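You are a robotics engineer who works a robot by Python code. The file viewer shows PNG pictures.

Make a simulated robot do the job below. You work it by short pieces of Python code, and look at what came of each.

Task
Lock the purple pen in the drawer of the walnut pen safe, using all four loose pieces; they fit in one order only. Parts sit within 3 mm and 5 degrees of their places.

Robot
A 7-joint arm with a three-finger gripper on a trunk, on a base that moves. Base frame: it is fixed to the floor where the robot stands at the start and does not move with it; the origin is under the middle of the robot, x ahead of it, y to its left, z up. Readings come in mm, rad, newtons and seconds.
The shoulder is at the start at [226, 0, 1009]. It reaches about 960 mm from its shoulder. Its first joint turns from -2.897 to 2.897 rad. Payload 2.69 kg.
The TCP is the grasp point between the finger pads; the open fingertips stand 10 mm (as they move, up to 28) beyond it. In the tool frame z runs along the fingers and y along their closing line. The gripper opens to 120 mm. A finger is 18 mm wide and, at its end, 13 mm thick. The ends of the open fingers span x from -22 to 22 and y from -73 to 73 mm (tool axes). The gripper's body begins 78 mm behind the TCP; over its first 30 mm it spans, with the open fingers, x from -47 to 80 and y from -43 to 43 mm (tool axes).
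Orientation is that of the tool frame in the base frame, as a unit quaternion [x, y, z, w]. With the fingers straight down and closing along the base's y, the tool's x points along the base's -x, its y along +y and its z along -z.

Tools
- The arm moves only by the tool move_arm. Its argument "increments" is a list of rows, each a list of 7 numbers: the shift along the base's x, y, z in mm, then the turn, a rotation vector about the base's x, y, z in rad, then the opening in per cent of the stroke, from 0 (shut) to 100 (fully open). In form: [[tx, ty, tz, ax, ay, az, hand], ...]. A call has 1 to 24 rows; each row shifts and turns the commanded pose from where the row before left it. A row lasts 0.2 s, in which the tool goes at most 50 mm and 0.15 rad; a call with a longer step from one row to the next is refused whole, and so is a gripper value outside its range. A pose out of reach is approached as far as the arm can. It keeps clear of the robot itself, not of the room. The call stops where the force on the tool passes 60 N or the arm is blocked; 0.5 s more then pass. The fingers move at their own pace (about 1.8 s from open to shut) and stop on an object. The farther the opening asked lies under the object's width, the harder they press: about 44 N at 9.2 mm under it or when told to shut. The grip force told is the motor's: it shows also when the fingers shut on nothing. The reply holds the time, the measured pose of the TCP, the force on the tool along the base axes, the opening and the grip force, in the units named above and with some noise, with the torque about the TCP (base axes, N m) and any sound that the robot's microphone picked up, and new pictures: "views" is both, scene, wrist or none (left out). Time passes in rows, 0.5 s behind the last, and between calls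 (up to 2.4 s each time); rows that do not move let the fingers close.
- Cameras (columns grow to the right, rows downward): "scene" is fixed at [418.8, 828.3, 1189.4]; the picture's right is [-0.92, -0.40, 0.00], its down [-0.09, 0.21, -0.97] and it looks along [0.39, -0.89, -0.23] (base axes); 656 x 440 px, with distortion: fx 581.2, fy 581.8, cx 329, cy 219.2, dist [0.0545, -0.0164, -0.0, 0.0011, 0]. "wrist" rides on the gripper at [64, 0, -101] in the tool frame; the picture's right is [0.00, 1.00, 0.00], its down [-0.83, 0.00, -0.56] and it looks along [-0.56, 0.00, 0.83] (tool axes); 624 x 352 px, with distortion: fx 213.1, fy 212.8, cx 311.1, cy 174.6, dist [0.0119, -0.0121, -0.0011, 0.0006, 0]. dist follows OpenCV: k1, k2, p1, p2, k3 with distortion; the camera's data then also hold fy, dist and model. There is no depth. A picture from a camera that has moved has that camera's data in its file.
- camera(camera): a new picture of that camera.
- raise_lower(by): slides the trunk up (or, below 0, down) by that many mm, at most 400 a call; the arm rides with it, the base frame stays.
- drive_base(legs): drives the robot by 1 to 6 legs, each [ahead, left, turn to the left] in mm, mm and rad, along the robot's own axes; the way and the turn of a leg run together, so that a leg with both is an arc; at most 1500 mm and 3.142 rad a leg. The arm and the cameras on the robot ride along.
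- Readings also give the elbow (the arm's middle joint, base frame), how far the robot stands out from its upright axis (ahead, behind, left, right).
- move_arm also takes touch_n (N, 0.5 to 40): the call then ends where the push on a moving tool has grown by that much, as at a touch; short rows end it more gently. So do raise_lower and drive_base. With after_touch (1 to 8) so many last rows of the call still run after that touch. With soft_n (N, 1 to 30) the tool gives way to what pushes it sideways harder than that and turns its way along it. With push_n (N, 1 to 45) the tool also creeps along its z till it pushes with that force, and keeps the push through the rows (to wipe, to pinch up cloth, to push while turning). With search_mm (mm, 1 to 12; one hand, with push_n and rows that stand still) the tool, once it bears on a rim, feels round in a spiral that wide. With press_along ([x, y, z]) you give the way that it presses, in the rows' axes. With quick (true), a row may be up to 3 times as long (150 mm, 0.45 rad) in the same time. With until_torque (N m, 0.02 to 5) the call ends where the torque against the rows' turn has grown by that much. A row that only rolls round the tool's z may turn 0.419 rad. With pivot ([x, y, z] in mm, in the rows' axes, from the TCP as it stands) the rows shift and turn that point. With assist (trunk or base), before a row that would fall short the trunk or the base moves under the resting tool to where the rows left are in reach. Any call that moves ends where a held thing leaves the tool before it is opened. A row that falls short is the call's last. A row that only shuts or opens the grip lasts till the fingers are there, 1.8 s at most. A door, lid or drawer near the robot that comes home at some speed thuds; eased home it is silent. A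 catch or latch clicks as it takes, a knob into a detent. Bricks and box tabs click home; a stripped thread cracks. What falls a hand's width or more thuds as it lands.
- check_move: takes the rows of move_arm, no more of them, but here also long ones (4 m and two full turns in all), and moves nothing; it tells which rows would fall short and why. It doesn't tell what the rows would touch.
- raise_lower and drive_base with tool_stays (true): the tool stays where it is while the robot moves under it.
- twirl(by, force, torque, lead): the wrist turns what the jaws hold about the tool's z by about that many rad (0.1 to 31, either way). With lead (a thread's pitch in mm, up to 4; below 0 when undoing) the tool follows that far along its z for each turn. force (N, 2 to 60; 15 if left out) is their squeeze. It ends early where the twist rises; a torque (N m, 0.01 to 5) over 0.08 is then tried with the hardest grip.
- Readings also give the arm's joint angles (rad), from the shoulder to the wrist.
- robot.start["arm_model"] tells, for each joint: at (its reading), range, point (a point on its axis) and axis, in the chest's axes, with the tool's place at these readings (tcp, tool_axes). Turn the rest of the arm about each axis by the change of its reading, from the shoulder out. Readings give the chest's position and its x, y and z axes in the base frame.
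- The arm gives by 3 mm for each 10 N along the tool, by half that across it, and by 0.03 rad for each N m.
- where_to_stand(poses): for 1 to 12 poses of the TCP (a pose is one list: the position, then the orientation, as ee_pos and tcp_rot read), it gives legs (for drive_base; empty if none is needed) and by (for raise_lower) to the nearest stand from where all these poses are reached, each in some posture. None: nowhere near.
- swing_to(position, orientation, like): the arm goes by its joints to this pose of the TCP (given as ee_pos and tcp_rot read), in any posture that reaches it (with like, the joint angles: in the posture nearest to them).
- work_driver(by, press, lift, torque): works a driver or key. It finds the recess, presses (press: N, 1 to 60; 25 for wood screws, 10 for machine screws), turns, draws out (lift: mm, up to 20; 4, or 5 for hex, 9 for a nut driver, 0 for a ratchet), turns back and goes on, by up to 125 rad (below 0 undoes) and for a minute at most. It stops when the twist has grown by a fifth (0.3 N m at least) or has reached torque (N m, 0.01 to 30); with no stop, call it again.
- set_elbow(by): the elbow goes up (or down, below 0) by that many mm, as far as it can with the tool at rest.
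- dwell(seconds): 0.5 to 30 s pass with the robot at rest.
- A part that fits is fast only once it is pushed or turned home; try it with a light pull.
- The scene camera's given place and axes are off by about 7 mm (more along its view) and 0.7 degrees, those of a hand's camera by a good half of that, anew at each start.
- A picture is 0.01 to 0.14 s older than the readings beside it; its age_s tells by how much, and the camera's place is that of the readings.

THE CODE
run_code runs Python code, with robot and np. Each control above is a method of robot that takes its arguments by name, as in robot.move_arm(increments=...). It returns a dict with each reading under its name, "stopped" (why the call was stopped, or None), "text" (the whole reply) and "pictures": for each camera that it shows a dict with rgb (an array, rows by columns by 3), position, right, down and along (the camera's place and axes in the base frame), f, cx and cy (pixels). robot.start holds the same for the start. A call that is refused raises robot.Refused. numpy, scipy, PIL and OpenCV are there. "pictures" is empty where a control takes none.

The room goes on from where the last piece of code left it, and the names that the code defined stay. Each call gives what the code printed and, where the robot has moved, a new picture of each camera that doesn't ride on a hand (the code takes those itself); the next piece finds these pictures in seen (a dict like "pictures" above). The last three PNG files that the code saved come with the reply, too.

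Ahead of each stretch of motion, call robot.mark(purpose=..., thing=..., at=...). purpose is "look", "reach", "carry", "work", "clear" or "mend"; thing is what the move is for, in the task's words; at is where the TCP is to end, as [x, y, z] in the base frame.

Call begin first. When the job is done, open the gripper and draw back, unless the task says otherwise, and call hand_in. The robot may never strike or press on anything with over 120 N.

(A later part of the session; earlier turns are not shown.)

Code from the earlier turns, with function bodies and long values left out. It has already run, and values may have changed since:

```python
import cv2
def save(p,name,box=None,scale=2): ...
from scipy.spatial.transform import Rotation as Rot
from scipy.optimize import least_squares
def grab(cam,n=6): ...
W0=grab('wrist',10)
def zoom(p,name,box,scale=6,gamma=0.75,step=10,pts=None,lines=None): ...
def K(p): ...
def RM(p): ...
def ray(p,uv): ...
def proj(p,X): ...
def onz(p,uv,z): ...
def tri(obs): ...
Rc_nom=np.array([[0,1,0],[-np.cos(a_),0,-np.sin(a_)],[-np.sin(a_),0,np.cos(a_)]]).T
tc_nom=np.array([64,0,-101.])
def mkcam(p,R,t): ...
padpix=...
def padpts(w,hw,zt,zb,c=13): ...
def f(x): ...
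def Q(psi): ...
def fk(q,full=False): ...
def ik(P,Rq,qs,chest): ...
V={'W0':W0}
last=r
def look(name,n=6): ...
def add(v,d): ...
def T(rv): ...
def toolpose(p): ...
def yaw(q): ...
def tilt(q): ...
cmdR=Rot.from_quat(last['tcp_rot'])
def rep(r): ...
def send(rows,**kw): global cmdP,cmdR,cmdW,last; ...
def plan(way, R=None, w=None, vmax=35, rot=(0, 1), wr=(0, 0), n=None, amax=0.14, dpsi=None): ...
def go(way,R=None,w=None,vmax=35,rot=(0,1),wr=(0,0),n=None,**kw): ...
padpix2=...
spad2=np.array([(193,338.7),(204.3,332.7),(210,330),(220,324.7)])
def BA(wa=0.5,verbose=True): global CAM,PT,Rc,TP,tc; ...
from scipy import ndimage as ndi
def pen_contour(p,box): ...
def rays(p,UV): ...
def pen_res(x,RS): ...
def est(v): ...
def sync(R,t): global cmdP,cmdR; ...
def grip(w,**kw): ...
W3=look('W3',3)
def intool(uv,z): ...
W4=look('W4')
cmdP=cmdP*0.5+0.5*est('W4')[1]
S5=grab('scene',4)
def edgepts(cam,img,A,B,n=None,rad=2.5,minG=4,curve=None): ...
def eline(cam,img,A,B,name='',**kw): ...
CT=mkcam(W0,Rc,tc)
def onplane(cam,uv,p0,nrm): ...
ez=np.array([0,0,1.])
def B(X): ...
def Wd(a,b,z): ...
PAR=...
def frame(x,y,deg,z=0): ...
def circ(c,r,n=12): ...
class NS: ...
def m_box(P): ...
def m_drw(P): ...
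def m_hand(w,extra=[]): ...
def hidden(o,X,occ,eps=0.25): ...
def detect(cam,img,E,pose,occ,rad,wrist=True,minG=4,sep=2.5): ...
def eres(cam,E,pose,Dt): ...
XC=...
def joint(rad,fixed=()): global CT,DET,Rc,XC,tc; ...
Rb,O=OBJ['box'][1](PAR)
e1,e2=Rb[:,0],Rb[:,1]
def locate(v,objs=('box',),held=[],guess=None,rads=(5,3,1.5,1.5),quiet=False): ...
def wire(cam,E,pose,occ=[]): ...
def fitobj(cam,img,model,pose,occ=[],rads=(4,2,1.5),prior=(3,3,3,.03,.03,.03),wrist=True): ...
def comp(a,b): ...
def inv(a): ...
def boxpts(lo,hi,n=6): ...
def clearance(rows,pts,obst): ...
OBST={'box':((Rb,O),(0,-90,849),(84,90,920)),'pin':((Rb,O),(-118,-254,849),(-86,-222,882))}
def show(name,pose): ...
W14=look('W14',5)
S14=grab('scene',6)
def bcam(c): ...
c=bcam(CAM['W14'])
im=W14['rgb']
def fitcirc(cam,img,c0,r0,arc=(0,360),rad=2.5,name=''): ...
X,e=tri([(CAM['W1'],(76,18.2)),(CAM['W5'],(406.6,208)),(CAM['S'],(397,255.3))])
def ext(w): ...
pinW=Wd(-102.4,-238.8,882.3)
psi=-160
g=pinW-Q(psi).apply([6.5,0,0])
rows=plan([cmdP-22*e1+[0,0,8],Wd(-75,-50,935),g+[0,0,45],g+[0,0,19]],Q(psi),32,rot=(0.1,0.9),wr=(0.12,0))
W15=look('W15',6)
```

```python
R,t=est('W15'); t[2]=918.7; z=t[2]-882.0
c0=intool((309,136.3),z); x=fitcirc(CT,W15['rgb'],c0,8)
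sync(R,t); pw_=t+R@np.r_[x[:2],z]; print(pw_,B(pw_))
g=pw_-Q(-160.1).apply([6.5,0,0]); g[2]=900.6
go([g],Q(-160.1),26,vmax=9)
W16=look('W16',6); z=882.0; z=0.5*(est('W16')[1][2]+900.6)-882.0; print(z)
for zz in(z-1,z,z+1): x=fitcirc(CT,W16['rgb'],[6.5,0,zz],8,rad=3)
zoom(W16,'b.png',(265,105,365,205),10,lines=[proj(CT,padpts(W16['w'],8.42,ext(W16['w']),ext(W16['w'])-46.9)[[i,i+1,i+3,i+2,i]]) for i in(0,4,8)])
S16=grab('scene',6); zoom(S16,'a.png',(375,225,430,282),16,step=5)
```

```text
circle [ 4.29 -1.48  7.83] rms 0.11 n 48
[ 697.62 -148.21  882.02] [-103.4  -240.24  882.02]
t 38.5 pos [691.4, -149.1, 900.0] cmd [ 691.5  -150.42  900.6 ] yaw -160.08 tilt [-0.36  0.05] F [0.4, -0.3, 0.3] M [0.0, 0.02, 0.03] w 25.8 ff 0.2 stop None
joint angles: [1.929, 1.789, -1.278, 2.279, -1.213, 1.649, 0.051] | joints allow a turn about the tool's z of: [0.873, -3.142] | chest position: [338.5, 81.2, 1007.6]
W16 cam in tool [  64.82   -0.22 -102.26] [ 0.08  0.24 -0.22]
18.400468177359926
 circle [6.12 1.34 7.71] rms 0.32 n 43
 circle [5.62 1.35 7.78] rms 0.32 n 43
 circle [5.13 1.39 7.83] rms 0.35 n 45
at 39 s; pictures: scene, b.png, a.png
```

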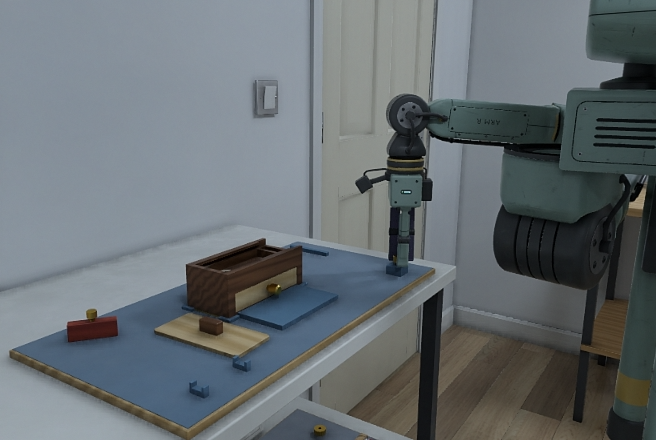

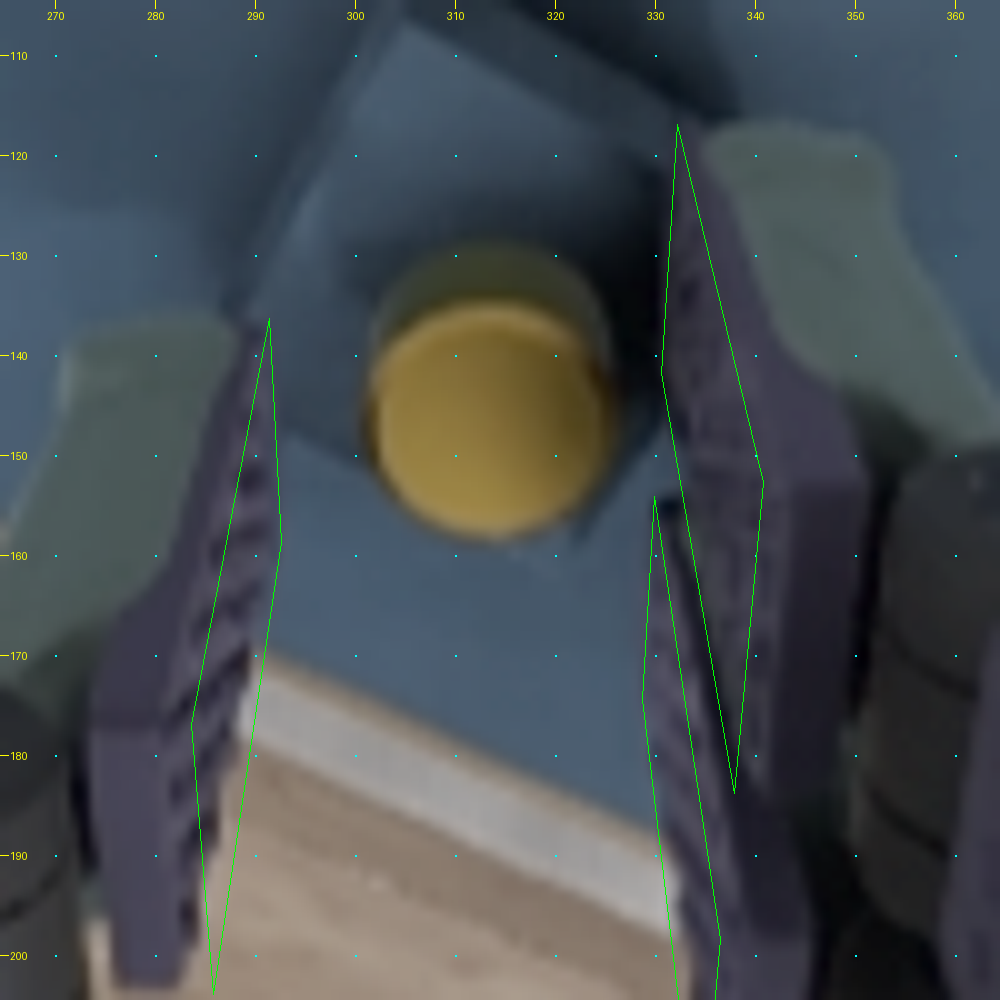

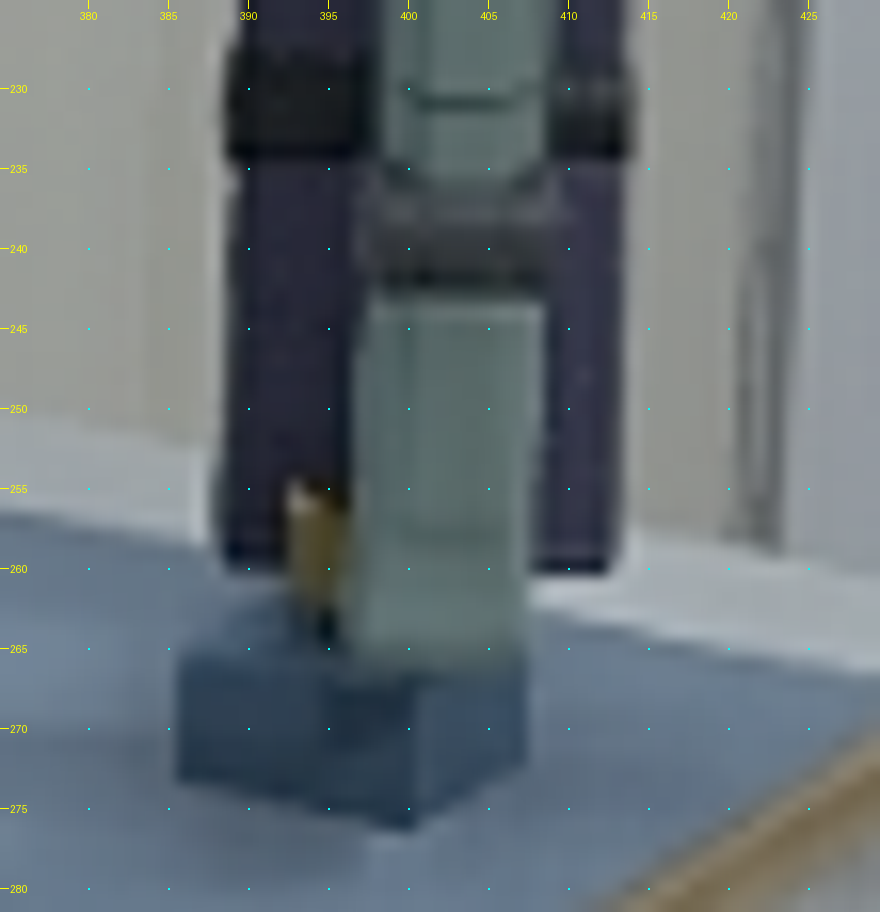

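```python
def padlines(cam,tp,w):
    P=padpts(w,8.42,ext(w),ext(w)-46.9)@tp[0].T+tp[1]
    return [proj(cam,P[[i,i+1,i+3,i+2,i]]) for i in(0,4,8)]
a=np.linspace(0,2*np.pi,30); ring=lambda c,r:np.array(c)+r*np.c_[np.cos(a),np.sin(a),0*a]
zoom(S16,'a.png',(375,225,430,282),16,step=5,lines=padlines(CAM['S'],est('W16'),25.8)+[proj(CAM['S'],ring(pinW,7.8))])
zoom(S16,'b.png',(175,228,345,335),8,lines=wire(CAM['S'],m_box(PAR)[0],(Rb,O),[((Rb,O),m_box(PAR)[1])]))
zoom(S5,'c.png',(300,205,375,275),14,step=5,lines=padlines(CAM['S'],TP['W5'],14.2))
p,R=fk(np.array(last['joint angles'])); print(p+last['chest position'],est('W16')[1])
```

```text
[ 689.69 -150.44  898.72] [ 691.7  -149.08  900.2 ]
at 39 s; pictures: a.png, b.png, c.png
```

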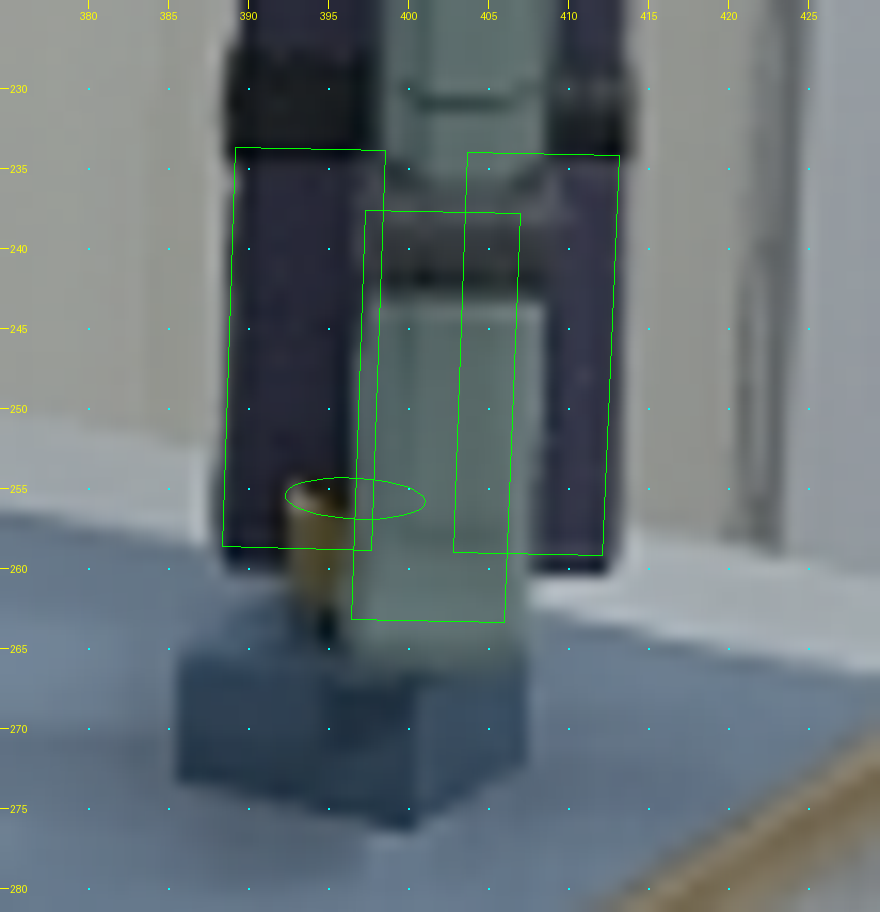

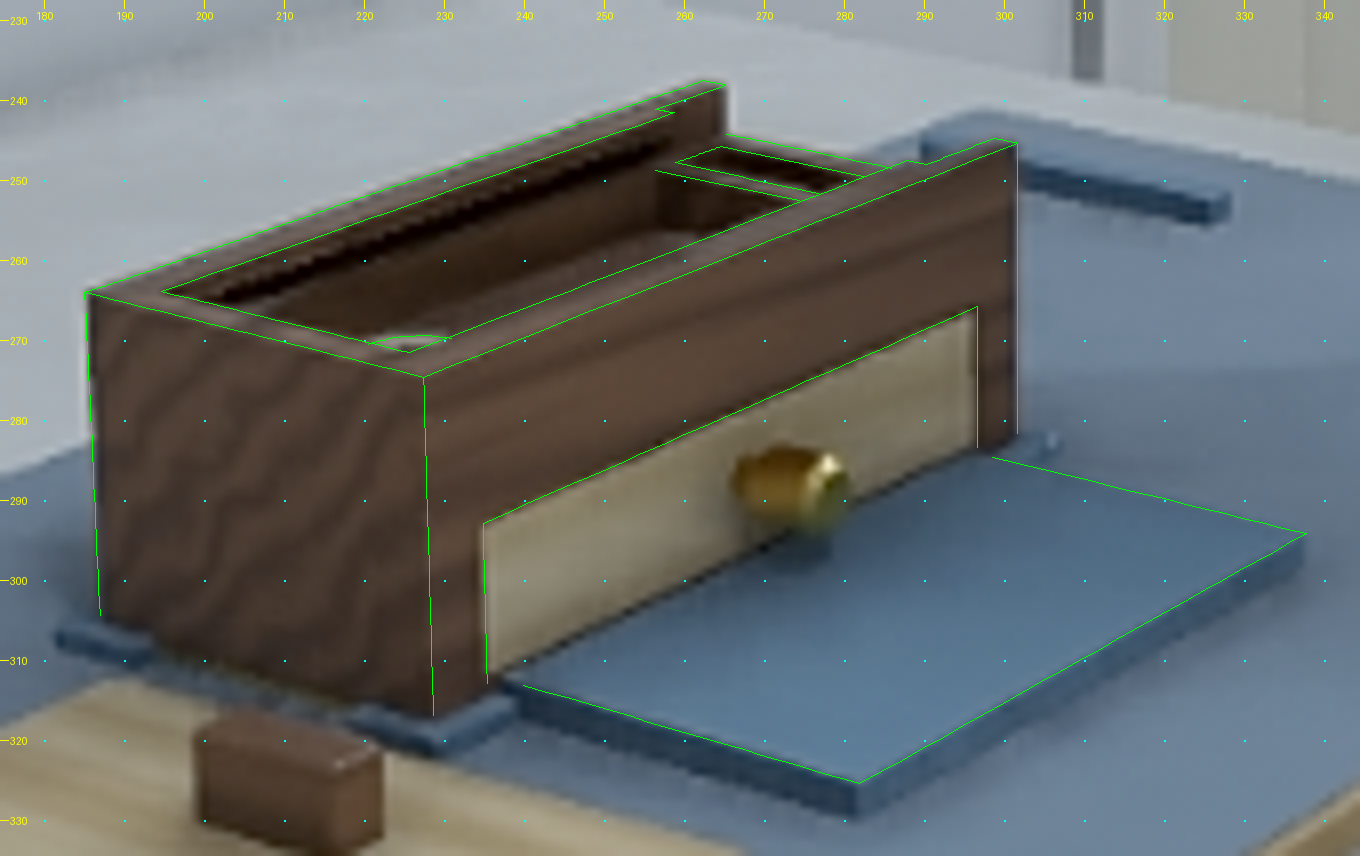

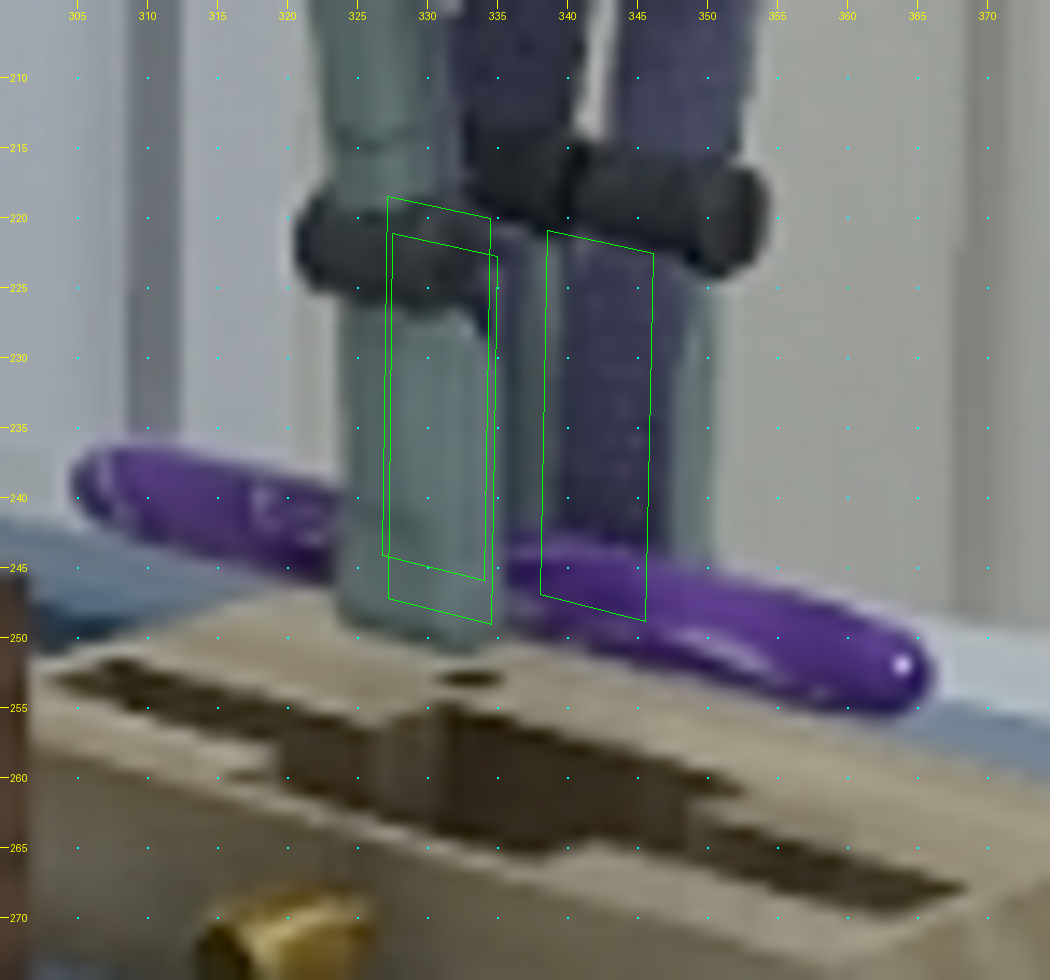

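```python
def hedge(img,u,v,rad=2):
    p=img[v-1:v+2].astype(np.float32).mean(0)[None]; s=np.arange(u-rad-1,u+rad+1,0.05).astype(np.float32)
    pr=cv2.remap(np.repeat(p,5,0),s[None],np.full((1,len(s)),2,np.float32),cv2.INTER_CUBIC)[0]
    g=np.linalg.norm(ndi.gaussian_filter1d(pr,8,axis=0,order=1),axis=1); i=20+np.argmax(g[20:-20]); w_=np.clip(g[i-20:i+21]-.5*g[i],0,None); return float((w_*s[i-20:i+21]).sum()/w_.sum())
R,t=est('W16')
def tx(u,v,y): X=onplane(CAM['S'],(u,v),t+R@[0,y,0],R[:,1]); return R.T@(X-t)
for v in(238,243,248,252,256):
    l,r_=hedge(S16['rgb'],388.5,v),hedge(S16['rgb'],413.3,v); print('fingers',v,l,r_,tx(l,v,15),tx(r_,v,14))
for v in(246,250,254,258):
    l,r_=hedge(S16['rgb'],397,v),hedge(S16['rgb'],408,v); print('thumb',v,l,r_,tx(l,v,-17),tx(r_,v,-22))
for v in(258,259):
    l,r_=hedge(S14['rgb'],392.4,v),hedge(S14['rgb'],401.5,v); print('pin',v,l,r_,tx(l,v,1.35),tx(r_,v,1.35))
print(tx(397,255.4,1.35),tx(391,260.4,14),tx(391,234.5,14))
```

```text
fingers 238 388.72686767578125 413.5505065917969 [ 21.9   15.   -10.61] [-22.44  14.   -11.84]
fingers 243 388.6167297363281 413.5093994140625 [21.82 15.   -1.24] [-22.74  14.    -2.51]
fingers 248 388.5564270019531 413.4468078613281 [21.64 15.    8.16] [-23.    14.     6.86]
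fingers 252 388.4141540527344 413.3865051269531 [21.68 15.   15.72] [-23.18  14.    14.38]
fingers 256 387.6888732910156 413.32305908203125 [22.76 15.   23.32] [-23.37  14.    21.92]
thumb 246 396.8418273925781 408.50469970703125 [  9.1  -17.    -5.13] [-10.72 -22.    -7.02]
thumb 250 396.5522155761719 408.48431396484375 [  9.37 -17.     2.18] [-10.96 -22.     0.23]
thumb 254 396.548828125 408.0667419433594 [  9.13 -17.     9.49] [-10.51 -22.     7.51]
thumb 258 396.563232421875 407.80987548828125 [  8.87 -17.    16.83] [-10.33 -22.    14.82]
pin 258 392.6014099121094 401.5642395019531 [14.63  1.35 22.68] [-1.34  1.35 22.3 ]
pin 259 392.59234619140625 401.4693603515625 [14.59  1.35 24.55] [-1.24  1.35 24.18]
[ 6.95  1.35 17.63] [16.58 14.   31.22] [ 18.08  14.   -17.5 ]
at 39 s; pictures: none, as the robot has not moved
```

```python
vs=['W0','W1','W2','W4','W5','W6','W7','W8','W9','W10','W11','W12','W13','W14']
EST={v:est(v) for v in vs+['W16']}
pin16=proj(CT,[5.62,1.35,18.4])[0]
def f(x,pr=False):
    Rc_=Rc_nom@T(x[3:6]);tc_=tc_nom+x[:3];sh=x[6:9];hw,L,zo,z2,gb=x[9:14];res=[];tp={}
    for v in vs:
        R=RM(CAM[v])@Rc_.T;t=CAM[v]['position']-R@tc_;tp[v]=(R,t)
        res+=[(t+sh-EST[v][1])/0.7,Rot.from_matrix(T(x[20:23])@R@EST[v][0].T).as_rotvec()/0.0015]
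    c=mkcam(W0,Rc_,tc_);P2=padpts(34.3+gb,hw,z2,z2-L)
    r1=[(proj(c,padpts(119.8+gb,hw,zo,zo-L))-padpix).ravel()/1.2,(proj(c,P2)-padpix2).ravel()/1.2]
    r2=[(proj(CAM['S'],P2[[4,5,8,9]]@tp['W2'][0].T+tp['W2'][1])-spad2).ravel()/0.6]
    r2.append((proj(CAM['S'],tp['W5'][0]@[-13,7.1,z2-1-L/2]+tp['W5'][1])[0]-[343.2,235.2])/0.4)
    R=EST['W16'][0];t=EST['W16'][1]-sh+x[14:17];pin=pinW+x[17:20]
    r2.append((proj(CAM['S'],R@[0,13,z2-.2-L/2]+t)[0]-[401.0,247.5])/0.25)
    r3=[(proj(c,R.T@(pin-t))[0]-pin16)/0.3,x[14:17]/0.8]+[(proj(CAM[v],pin)[0]-uv)/0.4 for v,uv in(('W1',(76,18.2)),('W5',(406.6,208)),('S',(397,255.5)))]
    if pr: print(np.concatenate(r2),np.concatenate(r3),np.std(np.concatenate(r1))*1.2,np.std(np.concatenate(res)))
    return np.concatenate(res+r1+r2+r3+[x[:3]/3,x[3:6]/0.006,[(zo-9.5)/0.3,gb/1.5],x[20:23]/0.002])
r=least_squares(f,np.r_[XC[:6],0,0,0,8.4,47,10,28,0,np.zeros(9)],x_scale='jac');x=r.x;f(x,True)
print(x[:3],np.degrees(x[3:6]),'shift',x[6:9],'pad',x[9:14],x[14:20],np.degrees(x[20:23]))
c=mkcam(W0,Rc_nom@T(x[3:6]),tc_nom+x[:3]);R=EST['W16'][0];t=EST['W16'][1]-x[6:9]+x[14:17];print('pin in tool',R.T@(pinW+x[17:20]-t))
xcal=x
```

```text
[ 0.2   0.26 -0.5   0.89 -0.84  0.66 -0.53  0.73 -1.85  0.88 -1.27  0.19] [-0.14 -0.66  0.03  0.74 -0.87 -0.47 -0.38  0.71  0.78 -0.24  0.96] 1.251130761145814 0.7504044616810389
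[ 2.17  0.05 -2.35] [ 0.01  0.01 -0.26] shift [ 0.25 -0.17  1.74] pad [ 8.54 46.98  9.52 27.26  1.87] [ 0.02  0.59 -0.7  -0.34 -0.22 -0.45] [-0.01 -0.03 -0.01]
pin in tool [ 7.09  1.38 15.87]
at 39 s; pictures: none, as the robot has not moved
```

```python
Rc=Rc_nom@T(xcal[3:6]);tc=tc_nom+xcal[:3];CT=mkcam(W0,Rc,tc);SH=xcal[6:9].copy()
def est(v):
    Ra,ta,Rb_,tb=toolpose(V[v]); return Rot.from_matrix([Ra,Rb_]).mean([0.4,0.6]).as_matrix(),0.3*(ta-[0,0,0.5])+0.7*tb-SH
for v in vs:
    R=RM(CAM[v])@Rc.T; TP[v]=(R,CAM[v]['position']-R@tc)
sync(EST['W16'][0],EST['W16'][1]-SH+xcal[14:17])
d=cmdR.apply([0.6,1.3,-3.0]); rv=(Q(-160.1)*cmdR.inv()).as_rotvec()*0
send([list(d)+list(rv)+[22/1.2]])
W17=look('W17',4); x=fitcirc(CT,W17['rgb'],[6.5,0,18.9],7.9,rad=3); print(est('W17')[1],cmdP)
if abs(x[0]-6.5)<0.8 and abs(x[1])<0.9:
    grip(9)
    W18=look('W18',4); x=fitcirc(CT,W18['rgb'],[6.5,0,18.9],7.9,rad=3)
    zoom(W18,'b.png',(265,105,365,230),8)
```

```text
t 39.2 pos [691.8, -151.2, 903.1] cmd [ 692.5  -149.34  900.75] yaw -160.19 tilt [-0.25  0.07] F [0.1, 0.6, -0.2] M [-0.01, -0.02, -0.01] w 22.0 ff 0.0 stop None
joint angles: [1.927, 1.791, -1.272, 2.271, -1.208, 1.653, 0.045] | joints allow a turn about the tool's z of: [0.873, -3.142] | chest position: [338.5, 81.2, 1007.6]
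W17 cam in tool [  64.49   -2.1  -101.03] [-0.01  0.26 -0.33]
 circle [ 6.8  -0.45  7.69] rms 0.29 n 44
[ 691.52 -150.54  901.22] [ 692.5  -149.34  900.75]
t 40.0 pos [691.8, -151.1, 903.0] cmd [ 692.5  -149.34  900.75] yaw -160.08 tilt [-0.25  0.07] F [-0.5, 0.0, 0.1] M [0.01, 0.0, -0.02] w 16.0 ff 27.8 stop None
mean force: [0.0, -0.15, -0.03] | joint angles: [1.927, 1.791, -1.272, 2.271, -1.208, 1.653, 0.045] | joints allow a turn about the tool's z of: [0.873, -3.142] | chest position: [338.5, 81.2, 1007.6]
W18 cam in tool [  64.37   -1.91 -100.93] [-0.02  0.2  -0.24]
 circle [6.71 0.31 7.84] rms 0.30 n 47
at 40 s; pictures: scene, b.png
```

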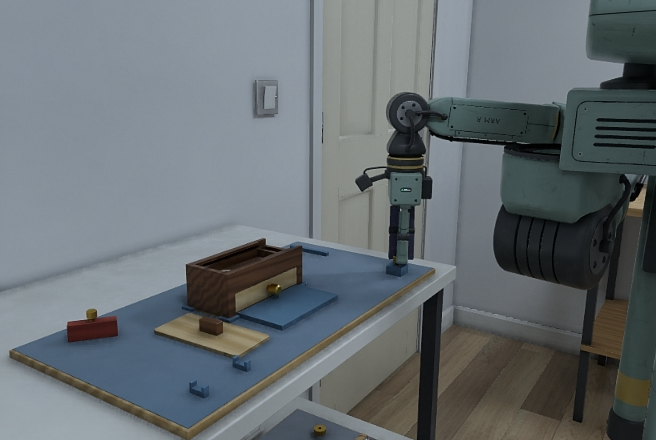

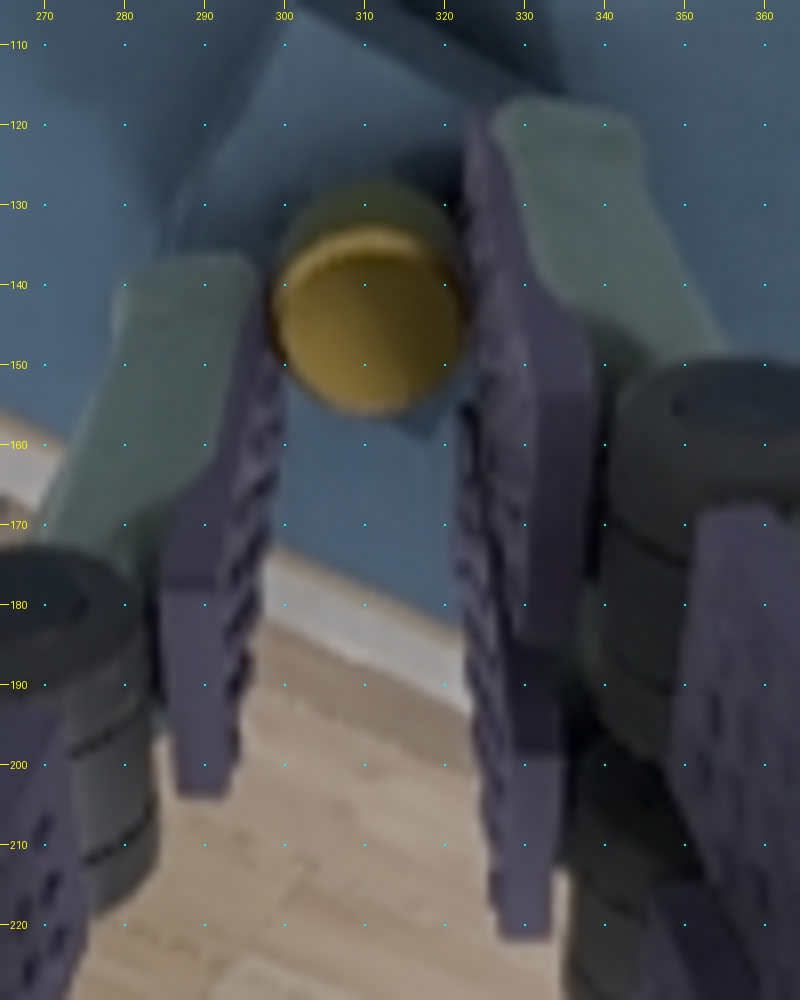

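```python
psi=-213.5; hole=Wd(58.95,29.7,895.6)
g=hole-Q(psi).apply([6.6,0.2,0]); g[2]=925.5
robot.mark(purpose='carry',thing='brass pin',at=[float(v) for v in g+SH])
p0=cmdP.copy()
rows=[[0,0,s_,0,0,0,7.5] for s_ in(3,8,14)]
cmdP=p0+[0,0,25]
r2=plan([p0+[0,0,92],g+[0,0,72],g+[0,0,52]],Q(psi),rot=(0.1,0.9),vmax=32); cmdP=p0
# keep the speed up between the straight lift and the carry
rows+=r2
print(len(rows),clearance(rows,boxpts((0,-8,20),(14,8,53),3),{'box':OBST['box']}))
send(rows)
pinbox=[((-2,-9,17),(15,9,31)),((2,-5,31),(11,5,54))]
W19=look('W19',8); locate('W19',('box',),held=pinbox)
S19=grab('scene',10)
zoom(W19,'a.png',(0,0,624,352),2.5,step=50,lines=wire(CAM['W19'],m_box(PAR)[0],(Rb,O),[((Rb,O),m_box(PAR)[1])])); zoom(W19,'b.png',(275,85,350,165),12,gamma=0.6)
u=proj(CAM['S'],g+[0,0,20])[0].astype(int); zoom(S19,'c.png',(u[0]-30,u[1]-35,u[0]+30,u[1]+25),16,step=5)
```

```text
18 {'box': 4.5}
t 44.1 pos [899.4, 91.9, 981.2] cmd [898.91  93.31 977.5 ] yaw -213.72 tilt [-0.1  -0.33] F [0.2, 0.4, -0.4] M [-0.04, 0.01, 0.02] w 16.0 ff 28.3 stop None
joint angles: [0.963, 1.977, -1.337, 1.791, -1.121, 1.696, 1.492] | joints allow a turn about the tool's z of: [1.571, -4.538] | chest position: [340.7, 81.4, 1007.5]
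W19 cam in tool [  63.66    0.06 -102.29] [ 0.03  0.13 -0.26]
W19 tcp [898.19  91.54 979.26] box frame [ 52.58  30.65 979.26] yaw -213.53 tilt(box) [-0.05 -0.29] d [-0.83 -0.5  -0.43] n 290 med 0.10 in 0.99
at 44 s; pictures: scene, a.png, b.png, c.png
```

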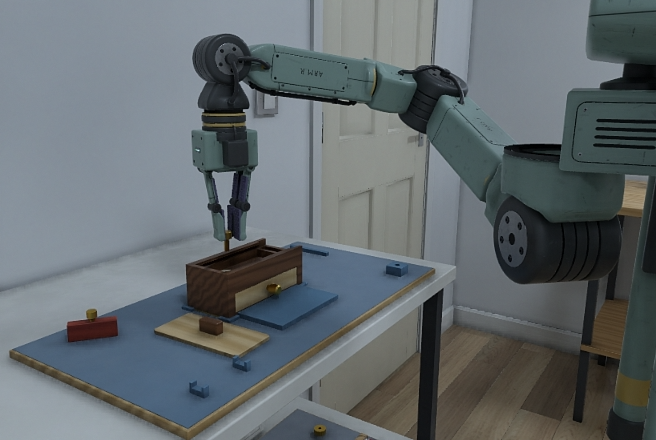

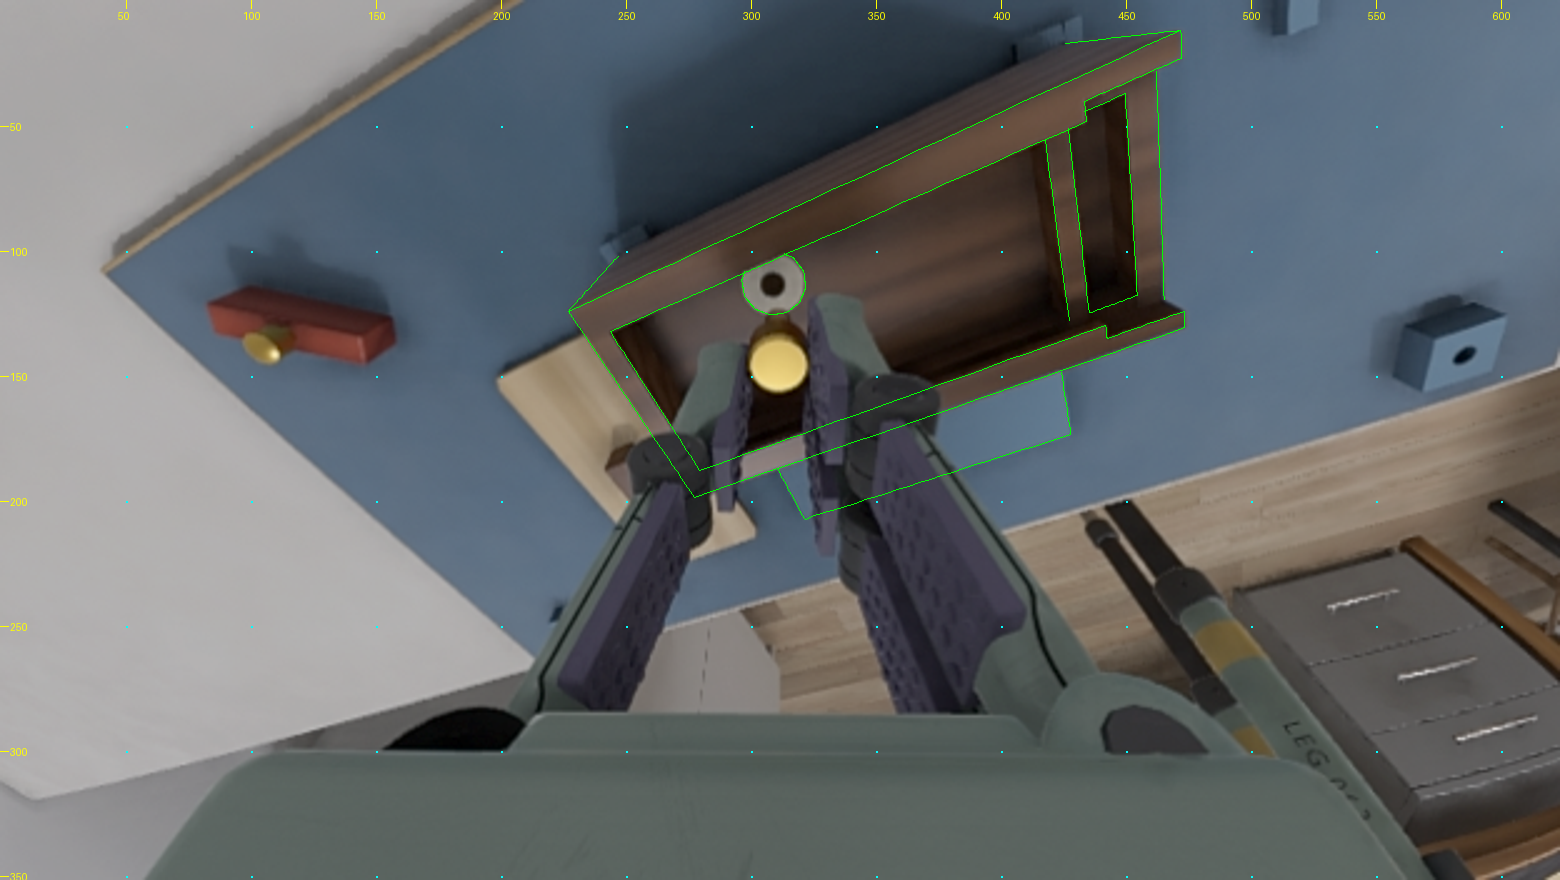

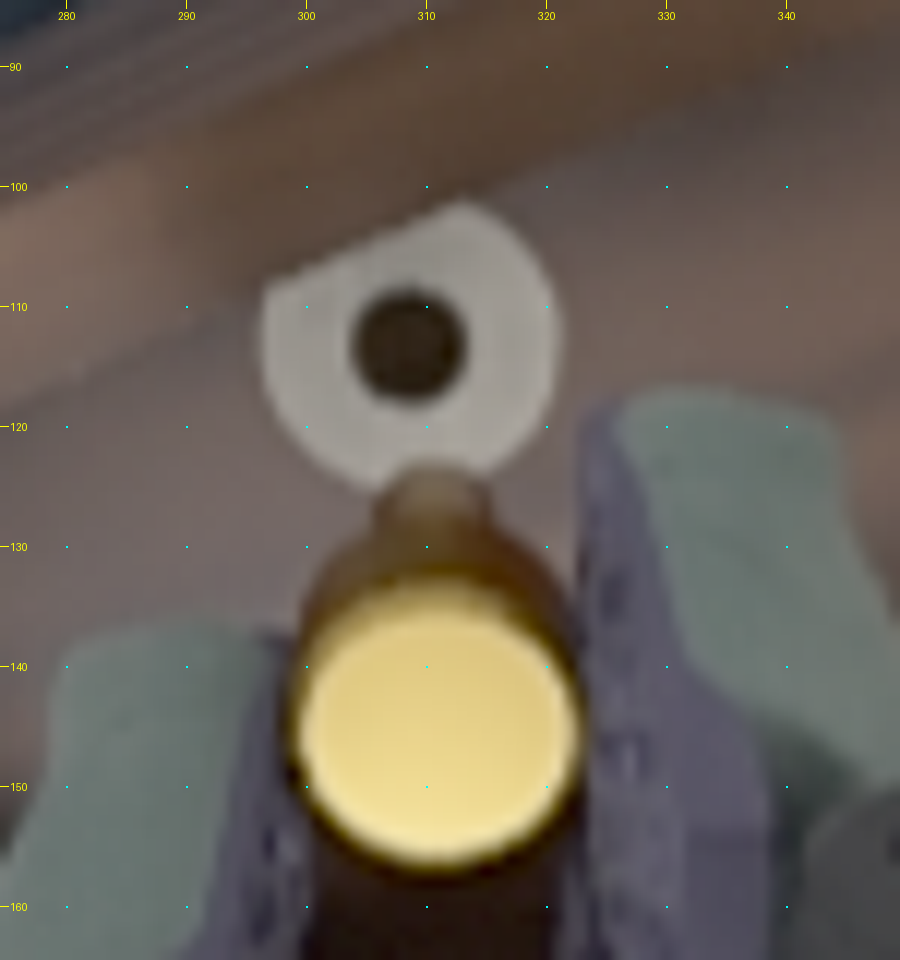

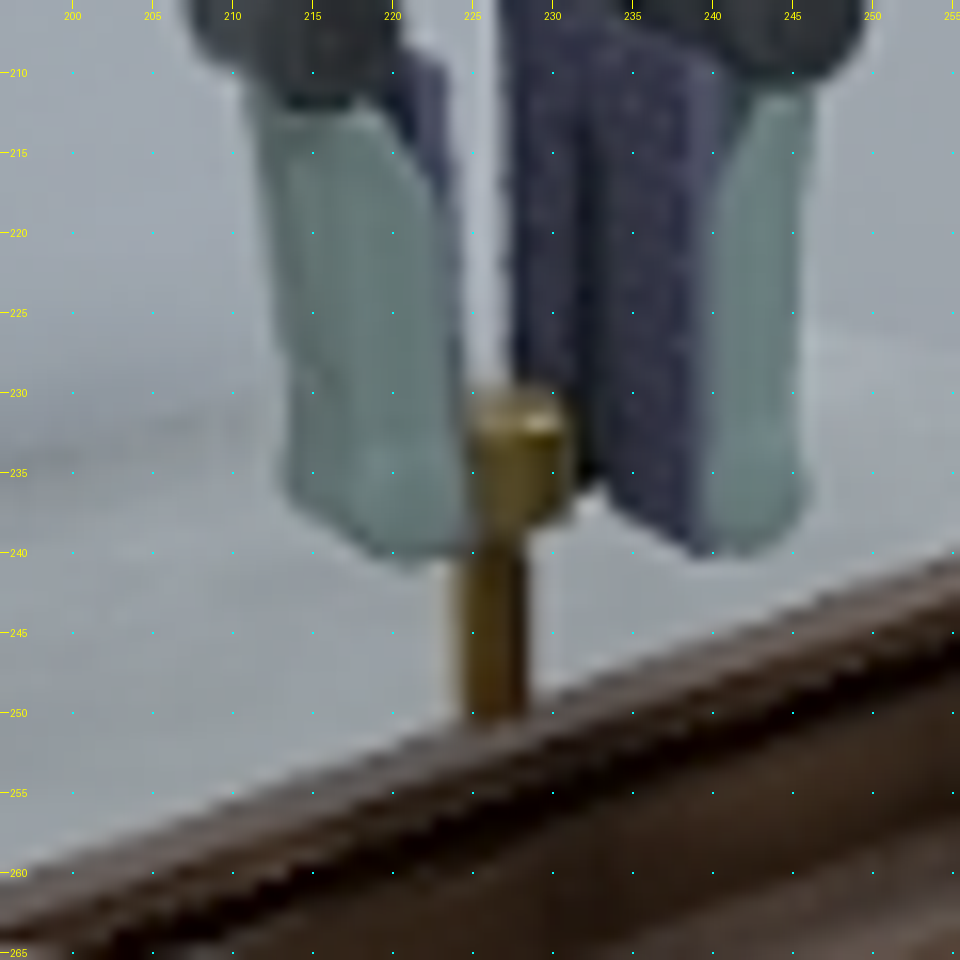

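```python
R,t=TP['W19']; im=W19['rgb']
fitcirc(CT,im,[6.5,0.2,18.7],7.2,rad=2,name='top')
for zz in(49,51): xt=fitcirc(CT,im,[6.6,0.2,zz],4,arc=(-75,75),rad=1.5,name='tip'); print(intool((310.5,122.6),zz),intool((305.5,128),zz),intool((315.7,128),zz))
print('head bottom',intool((310.7,127.5),29))
h=R.T@(hole-t); print('hole',h); xh=fitcirc(CT,im,h,4.5,name='hole')
nrm=np.r_[ray(CAM['S'],(226,245))[1][:2],0]; P0=t+R@[6.6,0.2,40]
for v in(242,245,248):
    l,r_=hedge(S19['rgb'],223.8,v),hedge(S19['rgb'],228.7,v); print(v,l,r_,R.T@(onplane(CAM['S'],((l+r_)/2,v),P0,nrm)-t))
for uv in((226.3,250.3),(226.3,231),(226.3,238)): print(R.T@(onplane(CAM['S'],uv,P0,nrm)-t))
```

```text
top circle [ 6.03 -0.09  7.14] rms 0.05 n 48
tip circle [ 6.11 -0.31  3.9 ] rms 0.04 n 48
[10.21 -0.54 49.  ] [ 6.   -4.28 49.  ] [ 6.04  3.37 49.  ]
tip circle [ 5.32 -0.31  3.94] rms 0.04 n 48
[ 9.48 -0.55 51.  ] [ 5.21 -4.34 51.  ] [ 5.25  3.41 51.  ]
head bottom [14.26 -0.33 29.  ]
hole [ 6.11 -2.09 83.66]
hole circle [ 5.82 -2.37  4.37] rms 0.03 n 48
242 224.00341796875 228.6557159423828 [ 6.61  0.21 36.06]
245 224.106201171875 228.65472412109375 [ 6.63  0.13 40.86]
248 224.19815063476562 228.64053344726562 [ 6.65  0.03 45.66]
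[ 6.76 -0.25 49.34]
[ 6.45  0.72 18.59]
[ 6.56  0.37 29.69]
at 44 s; pictures: none, as the robot has not moved
```

```python
tipT=np.array([6.1,-0.25,49.3]); Rt=Q(-213.5)
sync(*TP['W19']); g=hole-Rt.apply(tipT)+[0,0,3]
go([g],Rt,vmax=12)
W20=look('W20',8); R,t=locate('W20',('box',),held=pinbox)
print('tip in box frame',B(t+R@tipT),'hole',B(hole))
h=R.T@(hole-t); print(h); fitcirc(CT,W20['rgb'],h,11.1,arc=(40,110),name='ringR');
print('finger corners a',[B(t+R@np.array(p))[0].round(1) for p in((22,8,27),(9,-21,22))])
zoom(W20,'b.png',(275,85,350,165),12,gamma=0.6,lines=[proj(CAM['W20'],ring(hole,4.45)),proj(CAM['W20'],ring(hole,11.1))])
```

```text
t 45.2 pos [898.1, 91.7, 950.0] cmd [899.08  92.66 947.9 ] yaw -213.50 tilt [ 0.22 -0.07] F [-0.1, 0.9, -0.4] M [-0.02, 0.0, 0.04] w 16.0 ff 27.5 stop None
joint angles: [0.972, 1.941, -1.381, 1.841, -1.166, 1.642, 1.508] | joints allow a turn about the tool's z of: [1.571, -4.538] | chest position: [340.7, 81.4, 1007.5]
W20 cam in tool [  65.24   -1.42 -101.35] [ 0.06  0.19 -0.08]
W20 tcp [898.44  91.5  947.61] box frame [ 52.83  30.65 947.61] yaw -213.53 tilt(box) [ 0.27 -0.04] d [ 0.09 -0.4  -0.58] n 304 med 0.10 in 0.99
tip in box frame [ 58.76  28.41 898.34] hole [ 58.95  29.7  895.6 ]
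[ 5.75 -1.51 52.04]
ringR circle [ 5.37 -3.51 12.4 ] rms 0.16 n 48
finger corners a [np.float64(69.9), np.float64(69.6)]
at 45 s; pictures: scene, b.png
```

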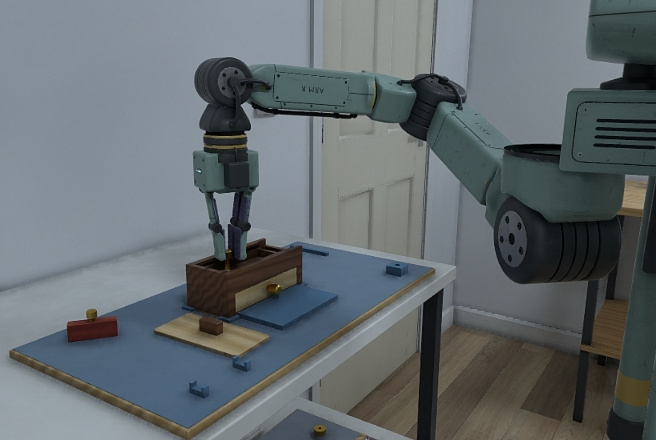

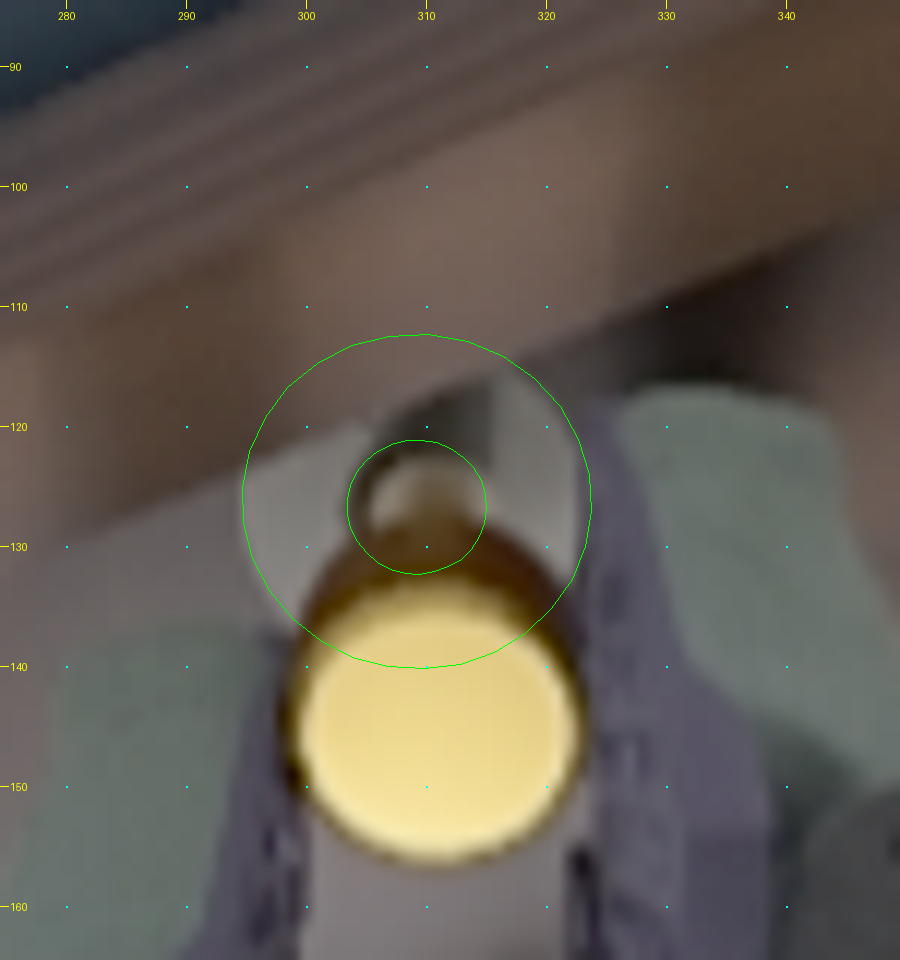

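```python
sync(*TP['W20'])
send([list(0.1*e1+1.35*e2-1.2*ez)+[0,0,0,7.5]])
W21=look('W21',6); R,t=locate('W21',('box',),held=pinbox); e=B(hole)-B(t+R@tipT); print('err',e)
if np.hypot(e[0],e[1])<0.6:
    sync(R,t); robot.mark(purpose='work',thing='brass pin',at=[float(v) for v in np.r_[t[:2],925]+SH])
    dz=t[2]-(895.6+29.3)
    send([list(0.7*(e[0]*e1+e[1]*e2)-1.5*ez)+[0,0,0,7.5]]+[[0,0,-(dz-2.5)/7,0,0,0,7.5]]*7+[[0,0,-1,0,0,0,7.5]],touch_n=4)
    W22=look('W22',6); R,t=locate('W22',('box',),held=pinbox); print('tip',B(t+R@tipT)); fitcirc(CT,W22['rgb'],[6.0,0,18.7],7.2,rad=2,name='top')
    zoom(W22,'b.png',(255,85,370,185),9,gamma=0.6)
```

```text
t 45.9 pos [900.9, 92.7, 947.8] cmd [898.78  92.81 946.41] yaw -213.50 tilt [ 0.22 -0.07] F [0.3, -0.1, -1.1] M [0.03, -0.01, 0.0] w 16.0 ff 27.6 stop None
joint angles: [0.967, 1.941, -1.382, 1.841, -1.168, 1.641, 1.511] | joints allow a turn about the tool's z of: [1.571, -4.538] | chest position: [340.6, 81.4, 1007.5]
W21 cam in tool [  62.92   -2.04 -103.26] [ 0.15  0.07 -0.11]
W21 tcp [898.97  93.1  946.74] box frame [ 53.08  32.32 946.74] yaw -213.49 tilt(box) [0.3  0.01] d [-1.78 -0.38  0.21] n 309 med 0.10 in 0.99
err [-0.08 -0.42 -1.87]
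t 48.2 pos [900.1, 93.4, 928.0] cmd [898.87  92.81 924.9 ] yaw -213.50 tilt [ 0.22 -0.07] F [-0.7, -0.1, -1.0] M [-0.04, 0.07, 0.0] w 16.0 ff 27.8 stop None
joint angles: [0.969, 1.918, -1.417, 1.866, -1.197, 1.609, 1.52] | joints allow a turn about the tool's z of: [1.571, -4.538] | chest position: [340.6, 81.4, 1007.6]
W22 cam in tool [  64.18    0.24 -100.96] [ 0.08  0.05 -0.12]
W22 tcp [899.2   92.75 925.33] box frame [ 53.36  32.02 925.33] yaw -213.51 tilt(box) [0.29 0.03] d [-0.67 -0.68 -0.74] n 334 med 0.10 in 0.99
tip [ 59.3   29.84 876.06]
top circle [ 6.13 -0.08  7.1 ] rms 0.05 n 48
at 48 s; pictures: scene, b.png
```

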